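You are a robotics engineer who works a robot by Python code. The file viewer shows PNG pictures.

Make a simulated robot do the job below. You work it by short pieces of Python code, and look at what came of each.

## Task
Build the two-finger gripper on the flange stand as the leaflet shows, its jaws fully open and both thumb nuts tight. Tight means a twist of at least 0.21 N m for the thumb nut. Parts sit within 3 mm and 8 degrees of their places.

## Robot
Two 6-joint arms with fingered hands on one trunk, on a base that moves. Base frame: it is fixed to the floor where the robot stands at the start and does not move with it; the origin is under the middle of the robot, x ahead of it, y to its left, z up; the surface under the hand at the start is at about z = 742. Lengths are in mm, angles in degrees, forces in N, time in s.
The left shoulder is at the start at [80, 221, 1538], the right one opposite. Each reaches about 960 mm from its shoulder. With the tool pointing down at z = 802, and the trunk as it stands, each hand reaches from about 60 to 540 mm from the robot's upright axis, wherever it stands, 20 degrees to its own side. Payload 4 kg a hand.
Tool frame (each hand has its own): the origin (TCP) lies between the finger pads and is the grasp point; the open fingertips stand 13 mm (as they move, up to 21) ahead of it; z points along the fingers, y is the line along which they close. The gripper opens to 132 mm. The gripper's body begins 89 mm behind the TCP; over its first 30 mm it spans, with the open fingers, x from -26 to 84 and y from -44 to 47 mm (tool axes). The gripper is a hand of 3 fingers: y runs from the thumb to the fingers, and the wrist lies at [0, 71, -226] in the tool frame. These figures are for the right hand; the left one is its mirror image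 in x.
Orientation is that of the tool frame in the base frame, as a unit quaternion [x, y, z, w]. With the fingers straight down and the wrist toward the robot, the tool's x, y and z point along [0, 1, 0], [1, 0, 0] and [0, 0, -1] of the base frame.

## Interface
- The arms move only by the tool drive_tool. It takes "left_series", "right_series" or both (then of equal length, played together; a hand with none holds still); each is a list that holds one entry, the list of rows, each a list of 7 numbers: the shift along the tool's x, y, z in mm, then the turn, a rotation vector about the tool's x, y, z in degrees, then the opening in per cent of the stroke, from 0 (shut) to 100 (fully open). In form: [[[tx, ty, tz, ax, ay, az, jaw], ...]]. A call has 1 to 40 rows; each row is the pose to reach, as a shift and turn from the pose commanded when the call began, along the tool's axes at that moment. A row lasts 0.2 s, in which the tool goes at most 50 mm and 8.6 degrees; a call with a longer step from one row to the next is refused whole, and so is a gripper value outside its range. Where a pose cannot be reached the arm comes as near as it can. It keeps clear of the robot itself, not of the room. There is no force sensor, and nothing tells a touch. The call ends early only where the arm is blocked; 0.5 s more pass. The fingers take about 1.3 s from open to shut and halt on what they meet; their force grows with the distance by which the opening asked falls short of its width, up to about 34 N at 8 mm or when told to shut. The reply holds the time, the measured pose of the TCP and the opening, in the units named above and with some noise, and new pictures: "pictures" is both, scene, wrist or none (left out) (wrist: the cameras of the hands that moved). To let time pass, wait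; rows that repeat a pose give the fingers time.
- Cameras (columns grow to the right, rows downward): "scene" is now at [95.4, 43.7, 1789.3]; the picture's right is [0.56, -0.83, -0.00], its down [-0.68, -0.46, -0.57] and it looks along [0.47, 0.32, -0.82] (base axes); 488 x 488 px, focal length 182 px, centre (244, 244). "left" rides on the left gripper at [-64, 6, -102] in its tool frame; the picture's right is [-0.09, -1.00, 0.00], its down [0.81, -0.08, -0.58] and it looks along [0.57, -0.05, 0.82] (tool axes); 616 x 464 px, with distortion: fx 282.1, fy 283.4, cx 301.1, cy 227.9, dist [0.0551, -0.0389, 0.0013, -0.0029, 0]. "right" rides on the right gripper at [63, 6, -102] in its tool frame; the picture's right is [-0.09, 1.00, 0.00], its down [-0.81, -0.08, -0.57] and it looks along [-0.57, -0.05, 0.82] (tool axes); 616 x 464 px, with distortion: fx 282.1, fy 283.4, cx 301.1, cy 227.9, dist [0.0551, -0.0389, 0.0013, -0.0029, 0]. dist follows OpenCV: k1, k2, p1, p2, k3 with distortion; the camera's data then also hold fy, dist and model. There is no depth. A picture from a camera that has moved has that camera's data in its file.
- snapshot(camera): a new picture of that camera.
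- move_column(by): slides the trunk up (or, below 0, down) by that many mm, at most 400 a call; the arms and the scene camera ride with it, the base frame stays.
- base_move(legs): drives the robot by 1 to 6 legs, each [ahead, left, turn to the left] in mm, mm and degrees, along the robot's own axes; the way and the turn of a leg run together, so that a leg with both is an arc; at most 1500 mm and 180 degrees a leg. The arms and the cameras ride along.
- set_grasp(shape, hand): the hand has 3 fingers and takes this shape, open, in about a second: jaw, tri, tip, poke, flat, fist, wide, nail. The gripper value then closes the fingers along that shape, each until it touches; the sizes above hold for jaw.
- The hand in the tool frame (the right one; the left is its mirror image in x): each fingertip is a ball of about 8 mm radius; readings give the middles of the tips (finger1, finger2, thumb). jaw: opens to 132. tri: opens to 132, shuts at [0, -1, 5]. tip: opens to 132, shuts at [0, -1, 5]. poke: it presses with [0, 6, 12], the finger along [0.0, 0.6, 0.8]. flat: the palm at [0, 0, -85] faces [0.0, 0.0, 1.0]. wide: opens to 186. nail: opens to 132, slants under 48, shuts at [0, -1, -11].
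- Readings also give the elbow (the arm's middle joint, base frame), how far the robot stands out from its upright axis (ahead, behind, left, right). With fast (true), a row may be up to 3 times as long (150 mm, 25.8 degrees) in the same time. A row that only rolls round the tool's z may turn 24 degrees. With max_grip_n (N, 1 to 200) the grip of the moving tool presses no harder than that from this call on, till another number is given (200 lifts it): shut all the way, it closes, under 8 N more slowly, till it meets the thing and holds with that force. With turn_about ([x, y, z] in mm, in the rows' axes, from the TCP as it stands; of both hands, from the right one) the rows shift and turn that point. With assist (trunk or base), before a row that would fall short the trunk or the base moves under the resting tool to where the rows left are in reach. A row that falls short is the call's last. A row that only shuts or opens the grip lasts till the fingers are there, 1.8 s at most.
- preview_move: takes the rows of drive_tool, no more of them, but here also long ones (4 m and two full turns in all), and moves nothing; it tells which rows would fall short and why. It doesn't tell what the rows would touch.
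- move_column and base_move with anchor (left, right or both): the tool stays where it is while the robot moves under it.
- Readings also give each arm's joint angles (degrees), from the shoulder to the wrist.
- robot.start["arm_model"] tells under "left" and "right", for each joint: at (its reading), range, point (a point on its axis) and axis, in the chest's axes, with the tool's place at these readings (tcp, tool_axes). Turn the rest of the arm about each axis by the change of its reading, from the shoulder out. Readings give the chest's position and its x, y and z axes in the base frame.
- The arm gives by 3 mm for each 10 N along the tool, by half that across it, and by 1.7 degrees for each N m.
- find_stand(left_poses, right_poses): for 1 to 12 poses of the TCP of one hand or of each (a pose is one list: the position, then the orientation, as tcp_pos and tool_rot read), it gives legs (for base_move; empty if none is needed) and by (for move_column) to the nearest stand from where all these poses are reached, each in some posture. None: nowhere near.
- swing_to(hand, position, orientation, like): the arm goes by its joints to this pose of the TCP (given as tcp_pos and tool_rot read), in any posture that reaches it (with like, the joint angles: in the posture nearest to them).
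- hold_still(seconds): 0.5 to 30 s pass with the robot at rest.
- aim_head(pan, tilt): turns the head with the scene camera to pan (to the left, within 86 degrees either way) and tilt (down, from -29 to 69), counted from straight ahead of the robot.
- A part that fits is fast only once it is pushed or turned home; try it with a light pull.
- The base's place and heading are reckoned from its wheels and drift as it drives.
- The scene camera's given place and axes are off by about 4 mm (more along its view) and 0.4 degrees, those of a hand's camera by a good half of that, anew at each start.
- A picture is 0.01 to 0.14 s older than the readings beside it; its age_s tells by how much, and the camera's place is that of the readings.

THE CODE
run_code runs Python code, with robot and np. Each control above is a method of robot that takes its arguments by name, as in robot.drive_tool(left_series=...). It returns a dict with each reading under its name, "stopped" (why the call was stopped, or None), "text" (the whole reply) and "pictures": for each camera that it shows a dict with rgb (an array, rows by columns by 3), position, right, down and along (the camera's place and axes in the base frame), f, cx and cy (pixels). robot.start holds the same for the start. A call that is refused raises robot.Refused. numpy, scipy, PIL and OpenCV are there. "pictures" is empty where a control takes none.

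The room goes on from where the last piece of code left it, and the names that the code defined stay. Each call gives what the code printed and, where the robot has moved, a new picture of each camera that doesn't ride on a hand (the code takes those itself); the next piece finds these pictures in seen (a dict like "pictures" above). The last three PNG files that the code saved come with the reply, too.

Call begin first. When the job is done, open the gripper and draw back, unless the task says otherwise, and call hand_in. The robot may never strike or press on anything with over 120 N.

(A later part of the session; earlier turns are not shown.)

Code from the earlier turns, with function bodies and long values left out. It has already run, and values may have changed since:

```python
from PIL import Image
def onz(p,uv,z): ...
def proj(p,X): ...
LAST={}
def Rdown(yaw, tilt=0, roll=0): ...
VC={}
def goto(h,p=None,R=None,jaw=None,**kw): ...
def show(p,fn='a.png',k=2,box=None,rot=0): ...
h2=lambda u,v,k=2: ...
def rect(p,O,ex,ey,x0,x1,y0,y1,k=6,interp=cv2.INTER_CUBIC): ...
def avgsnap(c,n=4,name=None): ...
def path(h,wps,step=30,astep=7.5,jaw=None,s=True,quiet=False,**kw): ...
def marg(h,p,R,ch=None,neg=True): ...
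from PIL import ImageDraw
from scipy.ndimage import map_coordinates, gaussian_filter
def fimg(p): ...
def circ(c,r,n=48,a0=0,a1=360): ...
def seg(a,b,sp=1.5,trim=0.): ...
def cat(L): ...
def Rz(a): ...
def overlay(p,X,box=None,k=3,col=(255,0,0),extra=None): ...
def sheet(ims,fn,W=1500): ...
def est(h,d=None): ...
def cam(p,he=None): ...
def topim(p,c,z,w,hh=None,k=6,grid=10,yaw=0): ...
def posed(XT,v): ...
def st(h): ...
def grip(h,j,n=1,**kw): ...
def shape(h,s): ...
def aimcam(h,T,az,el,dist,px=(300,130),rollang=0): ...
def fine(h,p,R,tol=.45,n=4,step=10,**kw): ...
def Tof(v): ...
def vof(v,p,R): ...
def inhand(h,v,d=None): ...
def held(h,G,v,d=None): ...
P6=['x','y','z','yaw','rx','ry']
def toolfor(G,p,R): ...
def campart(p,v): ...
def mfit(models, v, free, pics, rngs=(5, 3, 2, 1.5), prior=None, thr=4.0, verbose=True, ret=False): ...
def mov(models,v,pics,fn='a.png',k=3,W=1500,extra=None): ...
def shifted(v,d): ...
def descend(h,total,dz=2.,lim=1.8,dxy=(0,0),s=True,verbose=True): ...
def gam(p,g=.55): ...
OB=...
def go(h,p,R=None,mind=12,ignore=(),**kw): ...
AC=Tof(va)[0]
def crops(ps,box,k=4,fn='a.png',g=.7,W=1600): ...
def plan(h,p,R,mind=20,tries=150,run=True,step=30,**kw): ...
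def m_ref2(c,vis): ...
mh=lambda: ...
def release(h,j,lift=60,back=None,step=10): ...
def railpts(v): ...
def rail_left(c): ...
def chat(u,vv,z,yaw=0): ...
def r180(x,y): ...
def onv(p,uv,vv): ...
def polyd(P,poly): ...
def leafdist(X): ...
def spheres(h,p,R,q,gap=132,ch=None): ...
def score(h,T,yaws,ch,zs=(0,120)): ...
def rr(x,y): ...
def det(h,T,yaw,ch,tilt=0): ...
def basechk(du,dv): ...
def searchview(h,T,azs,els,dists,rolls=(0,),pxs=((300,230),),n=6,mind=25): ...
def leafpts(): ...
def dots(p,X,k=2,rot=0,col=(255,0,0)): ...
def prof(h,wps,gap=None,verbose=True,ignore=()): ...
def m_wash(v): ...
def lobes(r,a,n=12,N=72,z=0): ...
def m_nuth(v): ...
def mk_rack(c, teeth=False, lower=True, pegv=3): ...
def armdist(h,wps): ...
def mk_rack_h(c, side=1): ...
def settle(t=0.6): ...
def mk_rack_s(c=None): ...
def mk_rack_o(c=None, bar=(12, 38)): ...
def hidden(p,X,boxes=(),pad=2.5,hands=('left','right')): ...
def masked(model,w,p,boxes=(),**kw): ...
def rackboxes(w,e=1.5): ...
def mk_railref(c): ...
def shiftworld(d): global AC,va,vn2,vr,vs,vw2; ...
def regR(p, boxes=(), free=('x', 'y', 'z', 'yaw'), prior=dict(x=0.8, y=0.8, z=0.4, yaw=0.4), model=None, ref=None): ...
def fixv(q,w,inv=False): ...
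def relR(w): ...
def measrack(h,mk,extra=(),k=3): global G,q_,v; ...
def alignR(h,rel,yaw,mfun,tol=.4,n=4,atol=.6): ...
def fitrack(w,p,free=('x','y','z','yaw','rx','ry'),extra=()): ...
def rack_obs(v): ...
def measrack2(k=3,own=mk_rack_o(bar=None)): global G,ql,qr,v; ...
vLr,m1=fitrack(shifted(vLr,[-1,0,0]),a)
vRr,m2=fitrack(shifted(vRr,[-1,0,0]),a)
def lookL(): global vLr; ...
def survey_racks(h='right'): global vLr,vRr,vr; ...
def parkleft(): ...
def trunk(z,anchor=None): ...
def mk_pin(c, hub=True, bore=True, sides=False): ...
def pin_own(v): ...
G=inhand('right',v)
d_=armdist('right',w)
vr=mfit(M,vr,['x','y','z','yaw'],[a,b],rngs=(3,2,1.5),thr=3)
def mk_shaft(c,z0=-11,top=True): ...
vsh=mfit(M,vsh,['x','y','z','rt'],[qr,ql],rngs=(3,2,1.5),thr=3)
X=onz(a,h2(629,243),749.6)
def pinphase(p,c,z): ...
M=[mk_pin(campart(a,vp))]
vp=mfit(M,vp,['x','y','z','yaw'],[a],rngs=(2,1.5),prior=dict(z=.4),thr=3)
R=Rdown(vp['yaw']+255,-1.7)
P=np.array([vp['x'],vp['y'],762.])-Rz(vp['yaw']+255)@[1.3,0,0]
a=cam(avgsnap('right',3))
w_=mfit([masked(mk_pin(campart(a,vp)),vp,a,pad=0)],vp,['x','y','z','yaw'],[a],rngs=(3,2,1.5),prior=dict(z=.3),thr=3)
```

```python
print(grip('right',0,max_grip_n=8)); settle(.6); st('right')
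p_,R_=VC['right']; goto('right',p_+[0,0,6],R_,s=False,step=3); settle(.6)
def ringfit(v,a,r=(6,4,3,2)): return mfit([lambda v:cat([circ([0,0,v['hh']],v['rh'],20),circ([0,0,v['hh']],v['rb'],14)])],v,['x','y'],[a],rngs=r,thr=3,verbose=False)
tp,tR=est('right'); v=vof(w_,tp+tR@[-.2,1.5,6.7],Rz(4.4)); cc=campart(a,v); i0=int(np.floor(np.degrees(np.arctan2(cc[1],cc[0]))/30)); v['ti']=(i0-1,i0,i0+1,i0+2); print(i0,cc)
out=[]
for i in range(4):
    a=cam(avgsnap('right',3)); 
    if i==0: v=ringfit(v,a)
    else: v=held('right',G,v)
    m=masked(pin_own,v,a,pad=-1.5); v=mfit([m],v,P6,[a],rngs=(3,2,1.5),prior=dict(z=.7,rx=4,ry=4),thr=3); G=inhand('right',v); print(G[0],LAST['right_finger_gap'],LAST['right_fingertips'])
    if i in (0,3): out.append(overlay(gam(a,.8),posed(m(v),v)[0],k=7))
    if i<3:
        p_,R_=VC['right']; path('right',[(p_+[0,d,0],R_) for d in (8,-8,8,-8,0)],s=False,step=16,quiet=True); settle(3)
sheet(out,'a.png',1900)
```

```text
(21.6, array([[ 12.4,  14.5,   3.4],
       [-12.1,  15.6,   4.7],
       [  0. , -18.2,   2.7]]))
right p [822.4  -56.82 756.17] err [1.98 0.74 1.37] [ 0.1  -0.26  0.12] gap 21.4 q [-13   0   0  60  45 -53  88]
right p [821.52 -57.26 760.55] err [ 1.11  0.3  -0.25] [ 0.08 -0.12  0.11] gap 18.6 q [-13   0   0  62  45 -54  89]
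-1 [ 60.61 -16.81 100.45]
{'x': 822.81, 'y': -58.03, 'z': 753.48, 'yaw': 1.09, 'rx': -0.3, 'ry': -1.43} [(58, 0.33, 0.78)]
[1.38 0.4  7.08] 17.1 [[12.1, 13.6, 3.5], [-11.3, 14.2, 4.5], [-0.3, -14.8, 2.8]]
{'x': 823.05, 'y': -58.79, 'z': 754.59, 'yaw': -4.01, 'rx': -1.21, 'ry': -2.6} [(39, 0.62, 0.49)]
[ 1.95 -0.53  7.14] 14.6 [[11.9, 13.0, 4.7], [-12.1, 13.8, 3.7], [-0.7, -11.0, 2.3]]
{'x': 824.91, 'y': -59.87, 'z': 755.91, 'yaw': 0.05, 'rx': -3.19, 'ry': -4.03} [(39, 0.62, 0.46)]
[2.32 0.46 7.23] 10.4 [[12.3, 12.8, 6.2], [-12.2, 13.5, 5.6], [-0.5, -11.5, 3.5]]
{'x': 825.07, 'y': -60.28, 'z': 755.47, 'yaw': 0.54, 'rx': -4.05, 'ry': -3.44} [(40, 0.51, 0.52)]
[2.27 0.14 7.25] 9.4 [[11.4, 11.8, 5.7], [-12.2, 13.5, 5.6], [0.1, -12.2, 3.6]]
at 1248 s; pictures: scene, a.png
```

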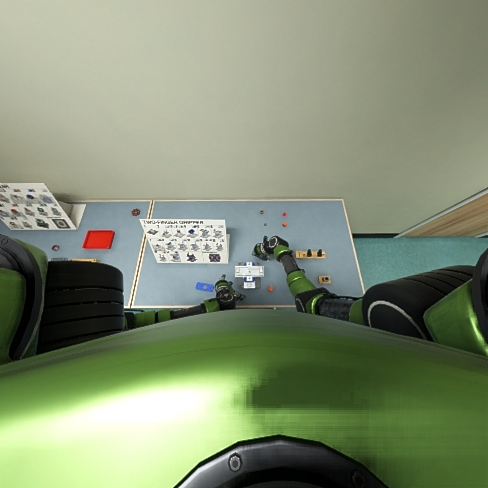

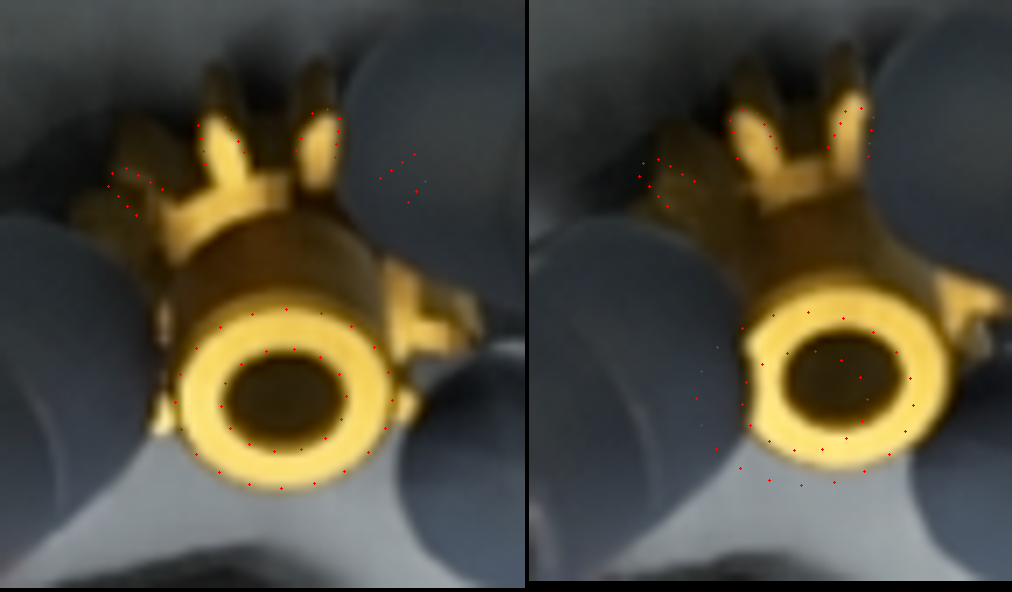

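```python
ok=descend('right',1.5,1.5,1.0,s=False); release('right',28,40,back=0); settle(.5); a=cam(avgsnap('right',3)); crops([a],(200,100,440,300),k=4,fn='a.png',g=.8)
vp.update(x=823,y=-58,z=749.6,rx=0,ry=0); 
def findpin(a,vp):
    im=a['rgb'].astype(float); m=(im[...,0]-im[...,2]>70)&(im[...,0]>120); uv0=proj(a,[vp['x'],vp['y'],755]); yy,xx=np.nonzero(m); k=np.hypot(xx-uv0[0],yy-uv0[1])<45
    X=onz(a,(xx[k].mean(),yy[k].mean()),755); vp=dict(vp,x=X[0],y=X[1]); vp=ringfit(vp,a,(6,4,3,2,1.5)); vp['yaw']=pinphase(a,(vp['x'],vp['y']),749.6)
    M=[masked(mk_pin(campart(a,vp)),vp,a,pad=0)]; vp=mfit(M,vp,['x','y','z','yaw'],[a],rngs=(2,1.5),prior=dict(z=.4),thr=3); mov(M,vp,[a],k=6,fn='b.png'); return vp
vp=findpin(a,vp)
```

```text
down 1.5 z 762.84 err [ 2.48 -0.95  3.54] [-0.23 -0.36  0.2 ] 9.5
right p [820.45 -57.57 798.09] err [ 0.04 -0.01 -1.21] [-0.01 -0.15 -0.32] gap 37.7 q [-13  -4   0  74  41 -59  96]
{'x': 825.8, 'y': -61.93, 'z': 749.63, 'yaw': -14.88} [(62, 0.42, 0.61)]
at 1253 s; pictures: scene, a.png, b.png
```

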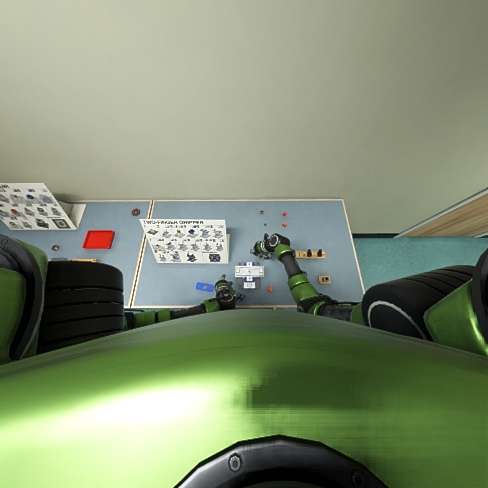

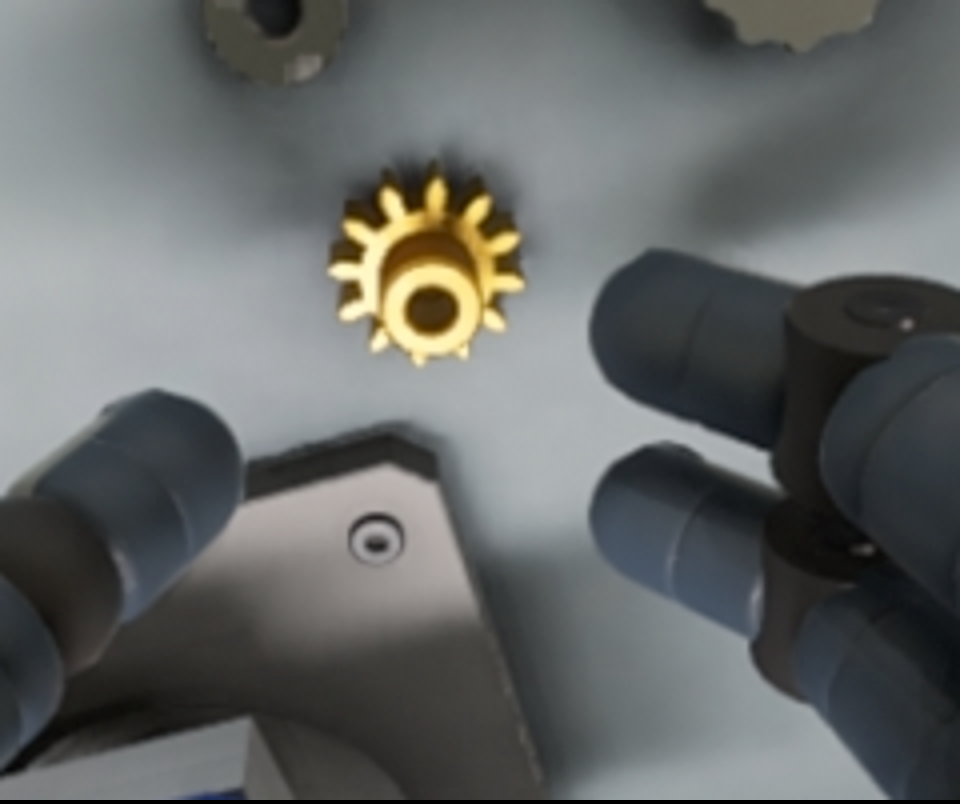

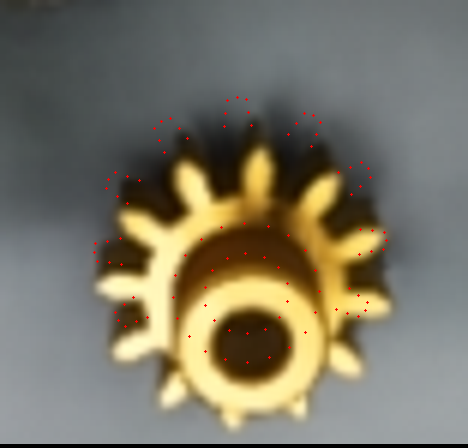

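```python
def ringsearch(a,c,z,r_in,r_mid,span=7,step=.4,chan=lambda im:im.mean(2)):
    im=chan(fimg(a)); t=np.radians(np.arange(0,360,20)); best=(-1e9,)
    U=np.c_[np.cos(t),np.sin(t),0*t]
    def val(x,y,r): uv=proj(a,np.array([x,y,z])+r*U); return map_coordinates(im,[uv[:,1],uv[:,0]],order=1)
    for x in c[0]+np.arange(-span,span+.01,step):
        for y in c[1]+np.arange(-span,span+.01,step):
            s=np.sort(val(x,y,r_mid)-val(x,y,r_in))[:12].mean()
            if s>best[0]: best=(s,x,y)
    return best[1:]
def findpin(a,vp):
    x,y=ringsearch(a,(vp['x'],vp['y']),vp['z']+vp['hh'],2.4,4.9,step=.6); vp=dict(vp,x=x,y=y); vp=ringfit(vp,a,(2,1.5)); vp['yaw']=pinphase(a,(vp['x'],vp['y']),vp['z'])
    M=[masked(mk_pin(campart(a,vp)),vp,a,pad=0)]; vp=mfit(M,vp,['x','y','z','yaw'],[a],rngs=(2,1.5),prior=dict(z=.4),thr=3); mov(M,vp,[a],k=6,fn='b.png'); return vp
vp=findpin(a,vp)
shape('right','nail'); print(grip('right',26)); settle(.6); print(LAST['right_fingertips'])
b=cam(avgsnap('left',3)); uv=proj(b,est('right')[0]); print(uv); show(b,'a.png',1.5)
```

```text
{'x': 821.21, 'y': -61.02, 'z': 749.65, 'yaw': 8.22} [(104, 0.12, 1.0)]
(35.1, array([[ 12.4,  25. , -10.8],
       [-12.8,  24.9, -12. ],
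       [ -0.9, -25.8, -11.6]]))
[[12.4, 25.0, -10.8], [-12.8, 24.9, -12.0], [-0.9, -25.8, -11.6]]
[317.53 297.73]
at 1258 s; pictures: scene, b.png, a.png
```

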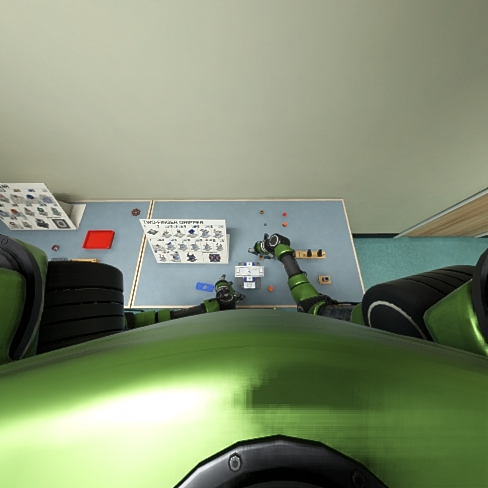

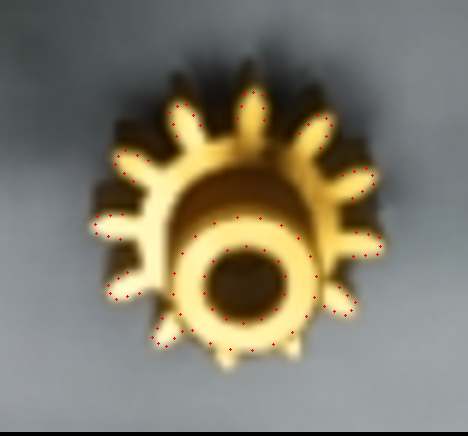

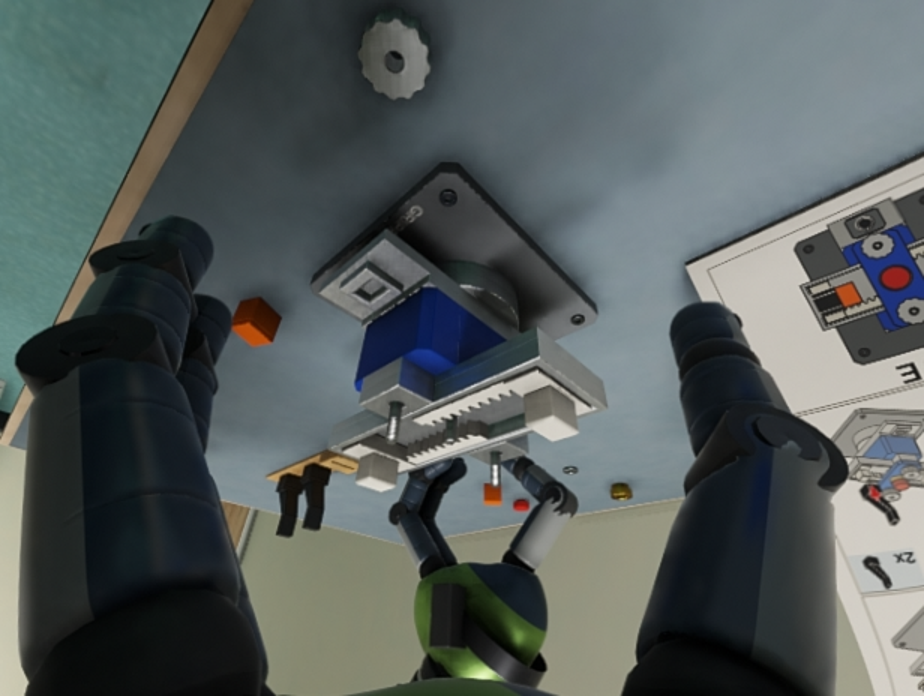

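```python
go('right',[820,-58,900],Rdown(259))
T=np.array([745,-20,925.]); R=Rdown(228)
P,Rl=aimcam('left',T,138,4,185,(300,330)); print(P,marg('left',P,Rl))
plan('left',P,Rl); d_=armdist('right',[(T,R)]); print(d_)
assert d_>5
go('right',T,R); NI=[]
def toolim(p,h,x=0,k=12):
    tp,tR=est(h,p['rd']); im=Image.fromarray(rect(gam(p,.6),tp+tR@[x,0,0],tR@[0,1,0],tR@[0,0,1],-34,34,-28,20,k)); d=ImageDraw.Draw(im)
    for y in range(-30,31,5):
        for z in range(-25,21,5):
            X=(y+34)*k;Y=(z+28)*k; s_=5 if y==0 and z==0 else 1.5; d.line([X-s_,Y,X+s_,Y],fill=(255,0,255)); d.line([X,Y-s_,X,Y+s_],fill=(255,0,255))
    for t in p['rd'][h+'_fingertips'][1:] if h=='right' else p['rd'][h+'_fingertips']: d.ellipse([(t[1]+34-8)*k,(t[2]+28-8)*k,(t[1]+34+8)*k,(t[2]+28+8)*k],outline=(255,255,0))
    return im
for sh,g in (('nail',16),('nail',6),('jaw',16),('jaw',6)):
    if LAST['right_shape']!=sh: shape('right',sh)
    grip('right',g); settle(.8); b=cam(avgsnap('left',5)); NI.append(b); print(sh,LAST['right_finger_gap'],LAST['right_fingertips'])
sheet([toolim(b,'right',-6) for b in NI],'a.png',1700)
```

```text
right p [820.79 -58.29 899.23] err [ 0.79 -0.29 -0.77] [-0.27  0.01  0.11] gap 34.7 q [-12  -9   0  96  38 -73 106]
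[685.49  30.47 884.28] (np.float64(35.404636306887255), array([-71.6 , -25.9 ,   0.  , 100.35, -50.57, -75.09, -38.63]))
Traceback (most recent call last):
  File "code196", line 4, in <module>
    plan('left',P,Rl); d_=armdist('right',[(T,R)]); print(d_)
    ~~~~^^^^^^^^^^^^^
  File "code93", line 50, in plan
    raise RuntimeError(('no path',why))
RuntimeError: ('no path', {'obstacle': 134, 'limit': 14, 'jump': 3})
at 1259 s; pictures: scene
```

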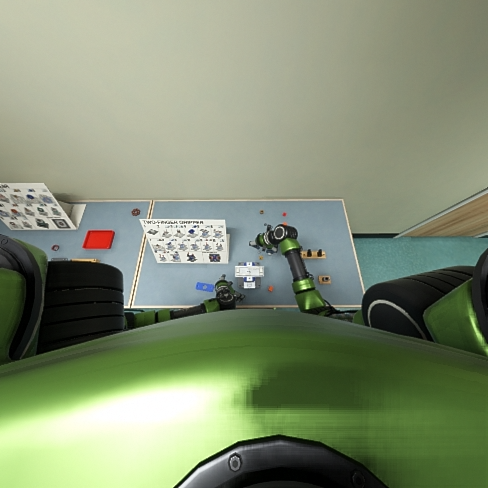

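```python
T=np.array([745,-20,970.]); R=Rdown(228)
P,Rl=aimcam('left',T,138,4,185,(300,330)); print(P,marg('left',P,Rl),marg('right',T,R))
go('left',est('left')[0]+[0,0,60]); plan('left',P,Rl); d_=armdist('right',[(T,R)]); print(d_)
assert d_>5
go('right',T,R); NI=[]
def toolim(p,h,x=0,k=12):
    tp,tR=est(h,p['rd']); im=Image.fromarray(rect(gam(p,.6),tp+tR@[x,0,0],tR@[0,1,0],tR@[0,0,1],-34,34,-28,20,k)); d=ImageDraw.Draw(im)
    for y in range(-30,31,5):
        for z in range(-25,21,5):
            X=(y+34)*k;Y=(z+28)*k; s_=5 if y==0 and z==0 else 1.5; d.line([X-s_,Y,X+s_,Y],fill=(255,0,255)); d.line([X,Y-s_,X,Y+s_],fill=(255,0,255))
    for t in p['rd'][h+'_fingertips'][1:]: d.ellipse([(t[1]+34-8)*k,(t[2]+28-8)*k,(t[1]+34+8)*k,(t[2]+28+8)*k],outline=(255,255,0))
    return im
for sh,g in (('nail',16),('nail',6),('jaw',16),('jaw',6)):
    if LAST['right_shape']!=sh: shape('right',sh)
    grip('right',g); settle(.8); b=cam(avgsnap('left',5)); NI.append(b); print(sh,LAST['right_finger_gap'],LAST['right_fingertips'])
sheet([toolim(b,'right',-6) for b in NI],'a.png',1700)
```

```text
[685.49  30.47 929.28] (np.float64(35.431243056221845), array([-71.56, -28.07,   0.  , 109.51, -49.36, -79.57, -44.14])) (np.float64(11.89817364272676), array([-31.16, -22.12,   0.  , 118.05,  12.7 , -57.96, 160.1 ]))
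left p [633.83  95.37 919.71] err [-0.41  0.03 -1.22] [-0.    0.09  0.09] gap 131.0 q [-75 -35   0 115 -42 -87 -51]
left p [684.96  30.63 929.23] err [-0.53  0.17 -0.05] [-0.24  0.13 -0.13] gap 131.0 q [-73 -28   0 110 -49 -80 -44]
56.19603575725159
right p [744.05 -19.62 971.03] err [-0.95  0.38  1.03] [ 0.09 -0.09  0.2 ] gap 34.7 q [-32 -23   0 119  13 -58 160]
nail 20.9 [[12.0, 19.0, -11.8], [-12.0, 18.7, -11.5], [0.4, -18.5, -12.4]]
nail 7.6 [[12.2, 11.9, -11.3], [-12.4, 12.0, -10.3], [0.5, -13.0, -12.3]]
jaw 19.6 [[11.5, 18.8, 5.9], [-12.2, 17.7, 5.6], [0.8, -20.2, 4.1]]
jaw 7.1 [[11.6, 12.5, 6.7], [-12.0, 12.4, 5.2], [-0.1, -13.8, 4.1]]
at 1272 s; pictures: scene, a.png
```

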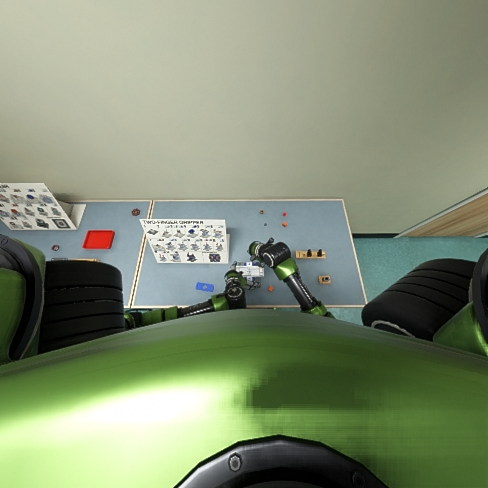

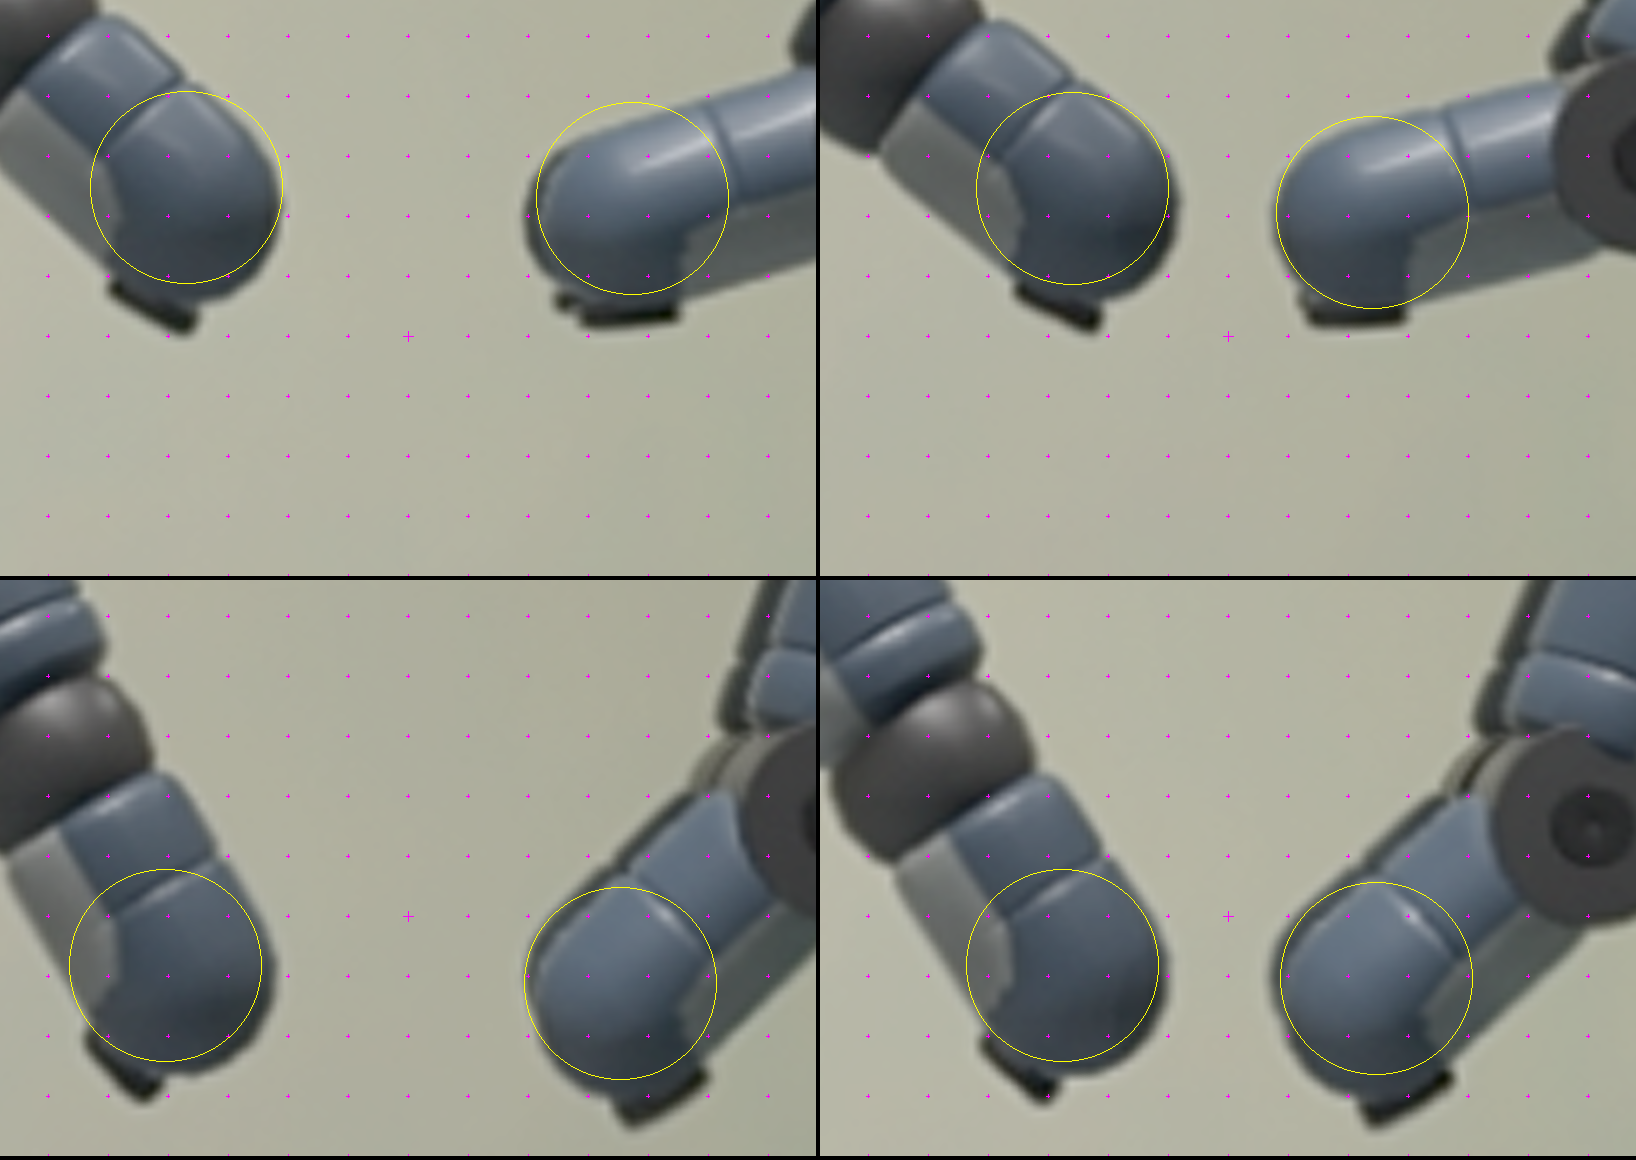

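```python
go('right',[800,-55,900],Rdown(255)); shape('right','nail'); grip('right',22)
P,Rl=aimcam('left',AC+[0,0,66],135,22,230,(300,300)); go('left',P+[0,0,60],Rl); go('left',P,Rl)
yw=vp['yaw']+255; R=Rdown(yw,-3); hub=np.array([vp['x'],vp['y'],749.6+9.4]); P=hub-R@[0,2.6,0]; P[2]=748.3; P[:2]-=(R@[0,0,-10.8])[:2]
go('right',P+[0,0,50],R,ignore=('table',),mind=4); go('right',P+[0,0,16],R,ignore=('table',),mind=4,step=10); fine('right',P,R,n=5,tol=.4)
a=cam(avgsnap('right',3)); w_=mfit([masked(mk_pin(campart(a,vp)),vp,a,pad=0)],vp,['x','y','z','yaw'],[a],rngs=(3,2,1.5),prior=dict(z=.3),thr=3); print(inhand('right',w_)[0],inhand('right',shifted(w_,[0,0,9.4]))[0],LAST['right_fingertips'])
crops([a],(200,140,440,320),k=4,fn='a.png',g=.8)
```

```text
right p [800.06 -54.26 902.9 ] err [0.06 0.74 2.9 ] [ 0.42  0.05 -0.21] gap 7.1 q [-14 -13   0 100  37 -69 111]
left p [634.88  93.72 920.73] err [ 0.64  0.05 -0.17] [ 0.05  0.09 -0.07] gap 131.0 q [-74 -35   0 116 -42 -86 -52]
left p [634.96  92.88 861.4 ] err [ 0.72 -0.79  0.5 ] [ 0.04  0.12 -0.05] gap 131.0 q [-74 -32   0 104 -43 -80 -46]
right p [821.21 -59.2  797.47] err [-0.24 -0.19 -0.83] [-0.39 -0.11 -0.15] gap 29.9 q [-14  -3   0  73  39 -61  94]
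right p [821.21 -59.93 762.34] err [-0.24 -0.92 -1.96] [ 0.08 -0.    0.35] gap 29.9 q [-13   0   0  62  43 -56  87]
right at [821.26 -58.8  748.74] err [-0.19  0.21  0.44] [ 0.04 -0.31 -0.15] tries 5
{'x': 821.48, 'y': -60.66, 'z': 749.68, 'yaw': 7.89} [(97, 0.32, 0.77)]
[ 0.45  1.87 -0.84] [  0.5    2.35 -10.22] [[11.5, 23.1, -10.7], [-12.2, 22.4, -11.3], [0.6, -23.8, -11.1]]
at 1288 s; pictures: scene, a.png
```

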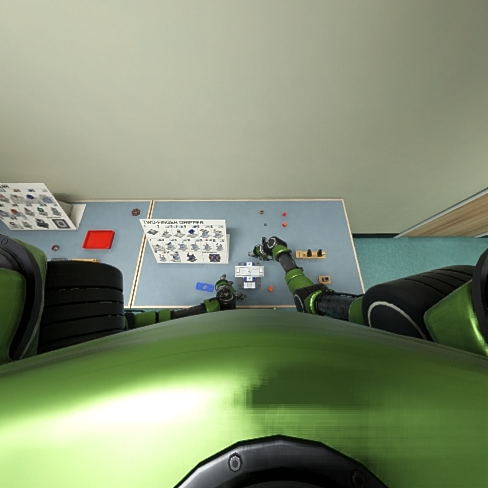

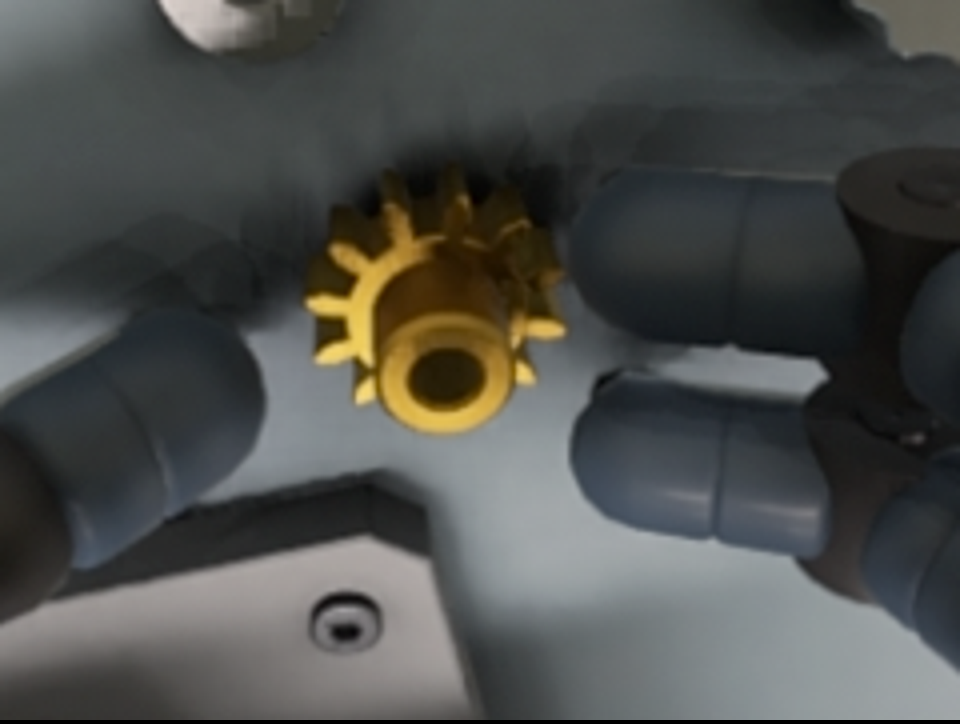

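```python
fine('right',P-[0,0,.1],R,n=4,tol=.35); print(est('right')[0][2])
print(grip('right',0,max_grip_n=5)); settle(.6); st('right')
p_,R_=VC['right']; goto('right',p_+[0,0,5],R_,s=False,step=2.5); settle(.6)
tp,tR=est('right'); v=vof(w_,tp+tR@[0,1.9,-1.2],Rz(8)); cc=campart(a,v); i0=int(np.floor(np.degrees(np.arctan2(cc[1],cc[0]))/30)); v['ti']=(i0,i0+1,i0+2)
def pinfit(v,a,first=False):
    x,y=ringsearch(a,(v['x'],v['y']),v['z']+v['hh'],2.4,4.9,span=3.5 if first else 2,step=.5); v=ringfit(dict(v,x=x,y=y),a,(2,1.5))
    m=masked(pin_own,v,a,pad=-2); return mfit([m],v,P6,[a],rngs=(3,2,1.5),prior=dict(z=.7,rx=4,ry=4),thr=3),m
def holdtest(n=4,wait=3):
    global v,G; out=[]
    for i in range(n):
        a=cam(avgsnap('right',3))
        if i: v=held('right',G,v)
        v,m=pinfit(v,a,i==0); G=inhand('right',v); print('   ',G[0],LAST['right_finger_gap'],LAST['right_fingertips'])
        if i in (0,n-1): out.append(overlay(gam(a,.8),posed(m(v),v)[0],k=7))
        if i<n-1:
            p_,R_=VC['right']; path('right',[(p_+[0,d,0],R_) for d in (8,-8,8,-8,0)],s=False,step=16,quiet=True); settle(wait)
    sheet(out,'a.png',1900)
holdtest()
```

```text
right at [820.62 -58.69 748.56] err [-0.83  0.32  0.36] [ 0.11  0.28 -0.25] tries 4
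748.557874123137
(6.3, array([[ 11.6,  11.1, -11.5],
       [-12.2,  10.4, -11.7],
       [ -0.3, -11.5, -13. ]]))
right p [820.62 -58.69 748.56] err [-0.83  0.32  0.36] [ 0.11  0.28 -0.25] gap 6.4 q [-14   2   0  57  44 -54  85]
right p [821.24 -58.74 753.36] err [-0.21  0.27  0.16] [ 0.07  0.32 -0.27] gap 6.3 q [-14   1   0  59  44 -55  86]
{'x': 818.99, 'y': -61.5, 'z': 754.07, 'yaw': 5.94, 'rx': -1.11, 'ry': 2.13} [(51, 0.3, 0.82)]
    [-0.58  2.62 -1.17] 6.3 [[12.5, 9.8, -10.0], [-12.3, 9.8, -10.8], [-0.3, -10.8, -14.0]]
{'x': 820.21, 'y': -61.78, 'z': 755.14, 'yaw': 6.42, 'rx': -1.76, 'ry': 2.5} [(49, 0.27, 0.82)]
    [-0.63  2.76 -1.17] 6.2 [[12.5, 9.8, -10.0], [-12.3, 9.8, -10.8], [-0.3, -10.8, -14.0]]
{'x': 819.63, 'y': -61.72, 'z': 754.21, 'yaw': 7.47, 'rx': -2.46, 'ry': 2.41} [(47, 0.25, 0.77)]
    [-0.32  3.07 -1.18] 5.0 [[12.5, 9.8, -10.0], [-12.3, 9.8, -10.8], [0.0, -11.1, -12.5]]
{'x': 818.53, 'y': -61.62, 'z': 754.07, 'yaw': 7.65, 'rx': -3.14, 'ry': 2.51} [(47, 0.25, 0.81)]
    [-0.42  3.08 -1.2 ] 5.1 [[12.5, 9.8, -10.0], [-12.3, 9.8, -10.8], [0.0, -11.1, -12.5]]
at 1310 s; pictures: scene, a.png
```

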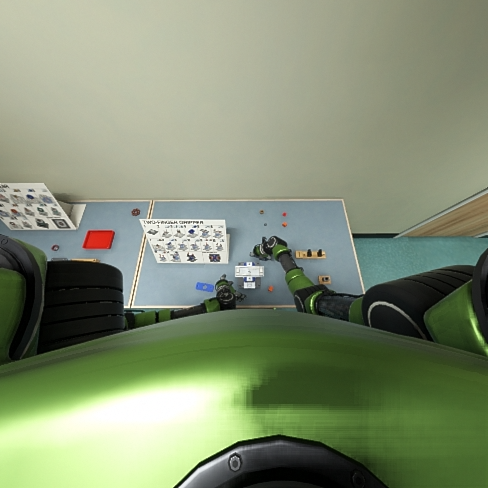

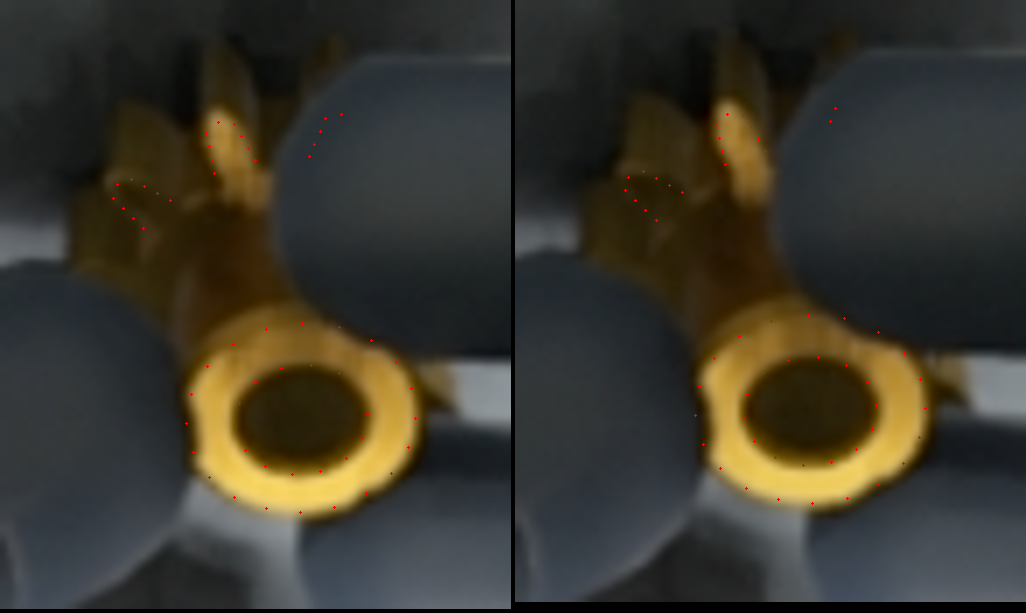

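```python
holdtest(4,5)
```

```text
{'x': 818.56, 'y': -61.67, 'z': 754.1, 'yaw': 7.91, 'rx': -3.46, 'ry': 2.49} [(47, 0.25, 0.83)]
    [-0.38  3.13 -1.22] 5.1 [[12.5, 9.8, -10.0], [-12.3, 9.8, -10.8], [0.0, -11.1, -12.5]]
{'x': 819.96, 'y': -61.87, 'z': 755.62, 'yaw': 7.9, 'rx': -3.51, 'ry': 2.51} [(47, 0.23, 0.81)]
    [-0.37  3.14 -1.25] 5.1 [[12.5, 9.8, -10.0], [-12.3, 9.8, -10.8], [0.0, -11.1, -12.5]]
{'x': 819.38, 'y': -61.77, 'z': 755.19, 'yaw': 8.11, 'rx': -3.58, 'ry': 2.52} [(46, 0.28, 0.83)]
    [-0.34  3.18 -1.26] 5.1 [[12.5, 9.8, -10.0], [-12.3, 9.8, -10.8], [0.0, -11.1, -12.5]]
{'x': 818.15, 'y': -61.59, 'z': 754.61, 'yaw': 8.09, 'rx': -3.54, 'ry': 2.63} [(47, 0.26, 0.81)]
    [-0.36  3.16 -1.28] 5.1 [[12.5, 9.8, -10.0], [-12.3, 9.8, -10.8], [0.0, -11.1, -12.5]]
at 1329 s; pictures: scene, a.png
```

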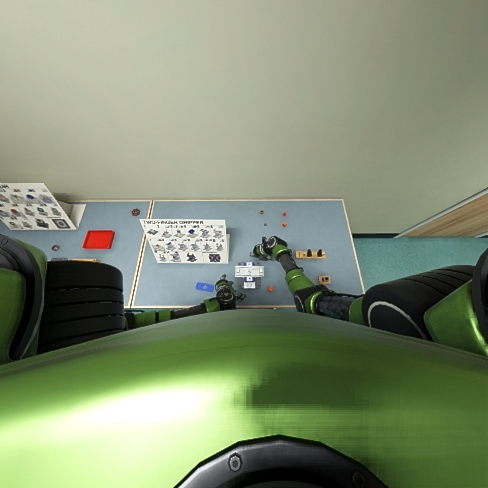

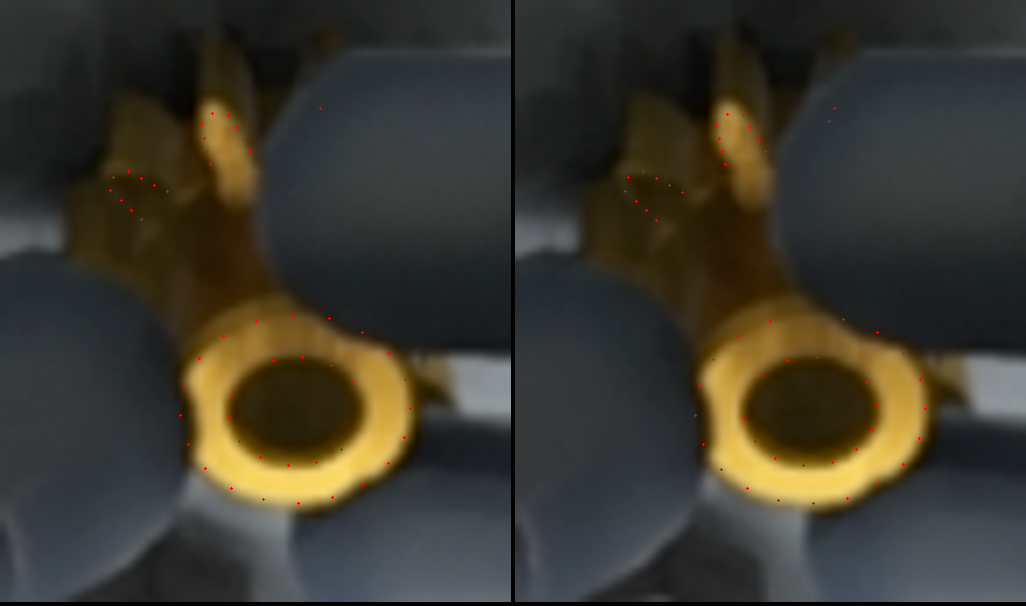

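```python
c0,R0=Tof(vr); tp,tR=toolfor(G,[719.4,11.8,846.0+12+8.3],Rz(-1.6)); print(tp)
p_,R_=est('right'); w=[([p_[0],p_[1],880],tR),(tp+[0,0,14],tR),(tp,tR)]
s_=prof('right',w+[(tp-[0,0,26],tR)],ignore=('rail','ears','shaft','table','w2','nut2')); d_=armdist('right',w); print(d_)
assert s_>15 and d_>15
path('right',w[:1],step=10,astep=2); assert LAST['right_finger_gap']>3
path('right',w[1:],step=10,astep=2); settle(.6)
a=cam(avgsnap('right',3)); b=cam(avgsnap('left',3)); v=held('right',G,v); v,m=pinfit(v,a); G=inhand('right',v); print(G[0])
bx=rackboxes(vLr)+rackboxes(vRr)+[(v,(-14,-14,-9),(14,14,0))]
qr,ql=regR(a,bx),regR(b,bx); v=fixv(qr,v)
def pin_side(v):
    o=[]
    for i in range(12):
        Rr=Rz(30*i); o.append(seg(Rr@[v['rt'],0,0],Rr@[v['rt'],0,-v['H']],-3))
    return cat(o)
vsh.update(z=845.6)
sheet([overlay(gam(q,.7),np.r_[posed(mk_shaft(campart(q,vsh),-5)(vsh),vsh)[0],posed(mm(v),v)[0]],k=8) for q,mm in zip((qr,ql),(m,pin_side))],'a.png',1800)
```

```text
[720.69  14.74 865.09]
margin 43.5 leaflet 117 obst -1 j6 45 q [-35. -17.   0.  92.  34. -45. 124.]
56.13754592893628
right p [819.58 -59.26 880.53] err [ 0.71 -0.69  0.53] [-0.24 -0.29  0.15] gap 5.1 q [-12 -11   0  94  38 -65 107]
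right p [720.01  16.03 864.55] err [-0.68  1.3  -0.54] [-0.03  0.26  0.03] gap 5.1 q [-35 -19   0  98  32 -48 127]
{'x': 719.81, 'y': 13.63, 'z': 866.3, 'yaw': -0.91, 'rx': -0.62, 'ry': -0.22} [(51, 0.27, 0.75)]
[-0.21  3.29 -1.29]
reg right [-0.6  -0.03  0.03] -0.03 91
reg left [-0.11  0.7  -0.25] -0.03 124
at 1336 s; pictures: scene, a.png
```

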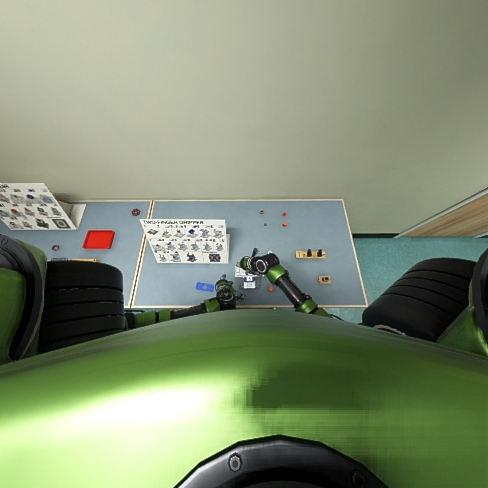

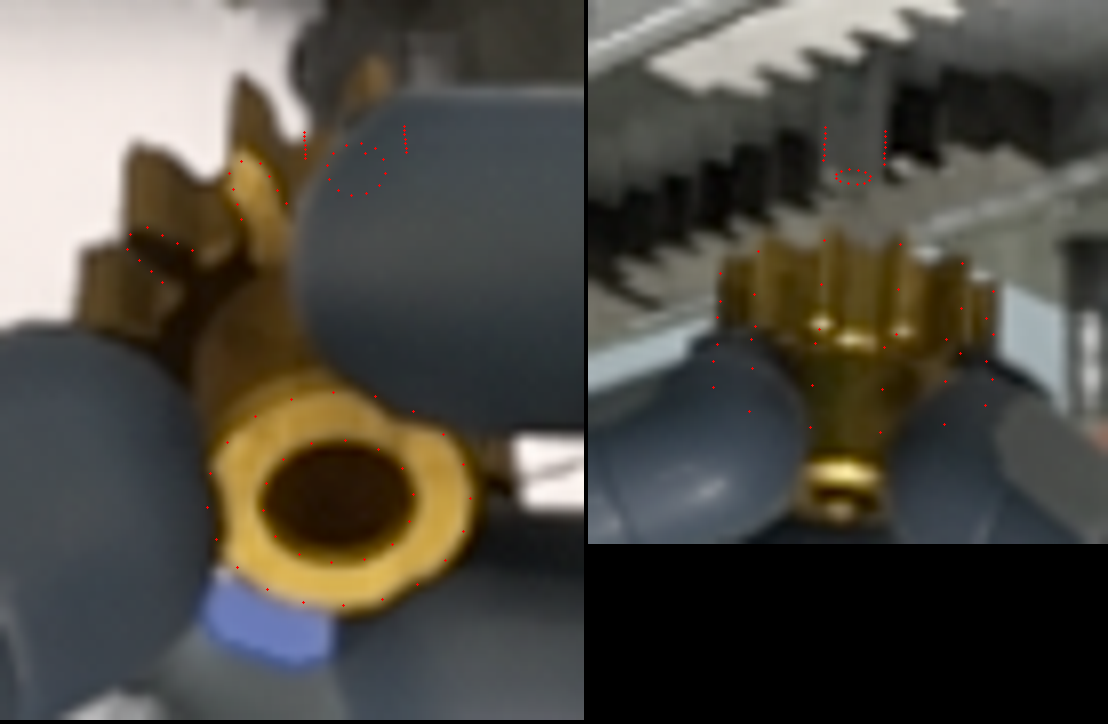

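```python
def measpin():
    global v,G,qr,ql
    a=cam(avgsnap('right',3)); b=cam(avgsnap('left',2)); v=held('right',G,v); v,m=pinfit(v,a); G=inhand('right',v)
    bx=rackboxes(vLr)+rackboxes(vRr)+[(v,(-14,-14,-9),(14,14,0))]; qr,ql=regR(a,bx),regR(b,bx); v=fixv(qr,v)
    print('gear top',Tof(v)[0],'yaw',round(v['yaw'],1),'G',G[0])
    sheet([overlay(gam(q,.7),np.r_[posed(mk_shaft(campart(q,vsh),-5)(vsh),vsh)[0],posed(mm(v),v)[0]],k=8) for q,mm in zip((qr,ql),(m,pin_side))],'a.png',1800)
c0,R0=Tof(vr); alignR('right',R0.T@(np.array([719.6,11.9,845.6+2+8.3])-c0),-1.6-vr['yaw'],measpin,tol=.5,atol=1.3)
ok=descend('right',6.5,1.3,1.3); measpin()
```

```text
{'x': 719.68, 'y': 11.78, 'z': 855.82, 'yaw': -1.74, 'rx': 0.15, 'ry': 0.11} [(50, 0.3, 0.74)]
reg right [ 0.1  -0.21  0.04] -0.04 94
reg left [-0.1   0.66 -0.26] -0.0 123
gear top [719.77  11.57 855.85] yaw -1.8 G [-0.25  3.22 -1.36]
aligned [ 0.17 -0.33 -0.05] 0.41
down 1.3 z 854.01 err [ 0.41 -0.38  0.77] [ 0.02 -0.06 -0.03] 5.1
down 2.6 z 852.26 err [-0.23 -0.7   0.31] [-0.06 -0.11 -0.01] 5.1
down 3.9 z 850.86 err [ 0.5  -0.15  0.22] [-0.04 -0.11 -0.07] 5.1
down 5.2 z 849.08 err [ 0.01 -0.94 -0.27] [-0.1  -0.07  0.03] 5.1
down 6.5 z 849.02 err [ 1.   -0.8   0.97] [-0.06 -0.15  0.06] 5.1
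{'x': 720.73, 'y': 11.12, 'z': 850.41, 'yaw': -2.35, 'rx': 0.83, 'ry': 0.25} [(50, 0.28, 0.74)]
reg right [-0.44  0.32  0.12] -0.07 97
reg left [-0.11  0.58 -0.27] 0.02 123
gear top [720.3   11.44 850.53] yaw -2.4 G [-0.23  3.07 -1.48]
at 1344 s; pictures: scene, a.png
```

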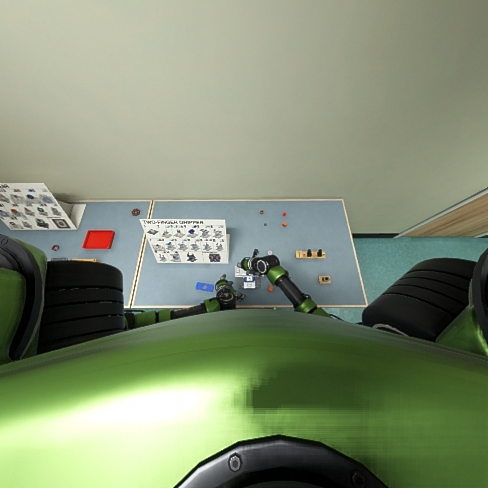

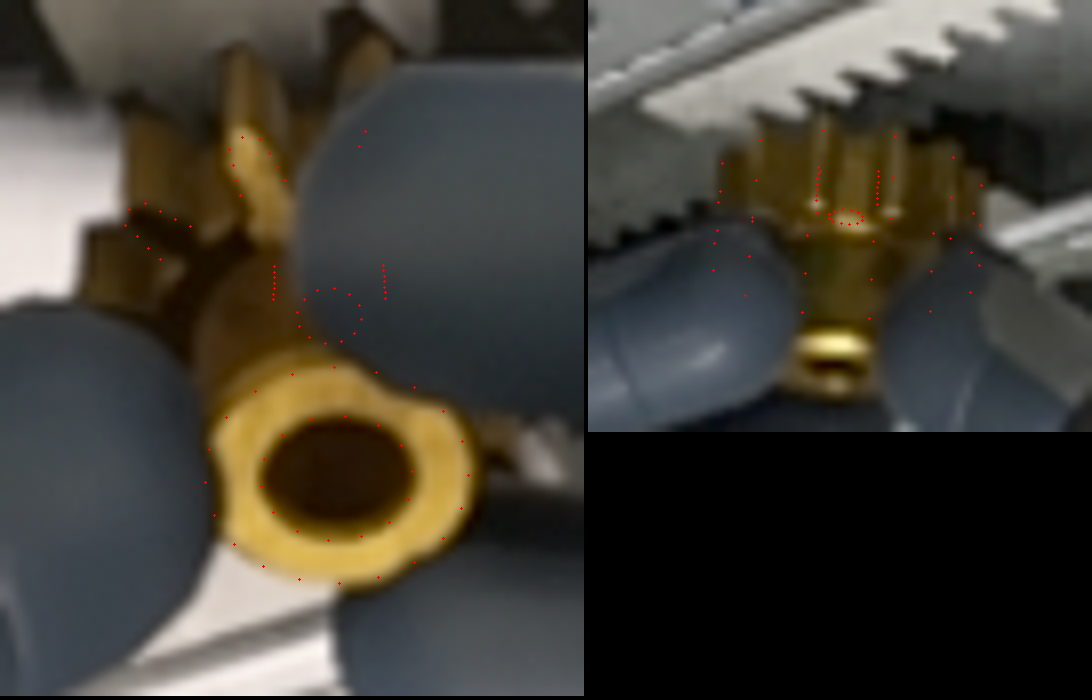

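```python
ok=descend('right',11.5,1.3,1.6,s=False,dxy=(-.3,.4)); measpin()
```

```text
down 1.3 z 847.17 err [ 0.89 -0.86  0.43] [-0.04 -0.07 -0.03] 5.0
down 2.6 z 845.98 err [ 1.21 -0.2   0.53] [ 0.01 -0.14 -0.04] 5.0
down 3.9 z 844.68 err [ 1.   -0.14  0.53] [-0.01 -0.06 -0.04] 4.9
down 5.2 z 843.47 err [ 0.6  -0.32  0.62] [-0.07 -0.11  0.02] 5.1
down 6.5 z 841.72 err [ 0.59 -0.34  0.18] [ 0.   -0.04 -0.04] 5.2
down 7.8 z 839.86 err [-0.34 -0.8  -0.39] [-0.12 -0.01  0.03] 5.2
down 9.1 z 839.44 err [0.58 0.1  0.49] [ 0.06 -0.11 -0.11] 5.2
down 10.4 z 838.13 err [ 0.49 -0.51  0.49] [-0.03 -0.09 -0.02] 5.2
down 11.5 z 838.22 err [1.17 0.14 1.67] [ 0.07 -0.19 -0.02] 5.5
{'x': 720.21, 'y': 12.13, 'z': 839.71, 'yaw': -2.62, 'rx': -0.31, 'ry': 0.2} [(47, 0.3, 0.74)]
reg right [-0.97 -0.31 -0.16] -0.08 100
reg left [-0.27  0.77 -0.26] -0.16 119
gear top [719.24  11.82 839.55] yaw -2.7 G [-0.5   3.49 -1.6 ]
at 1354 s; pictures: scene, a.png
```

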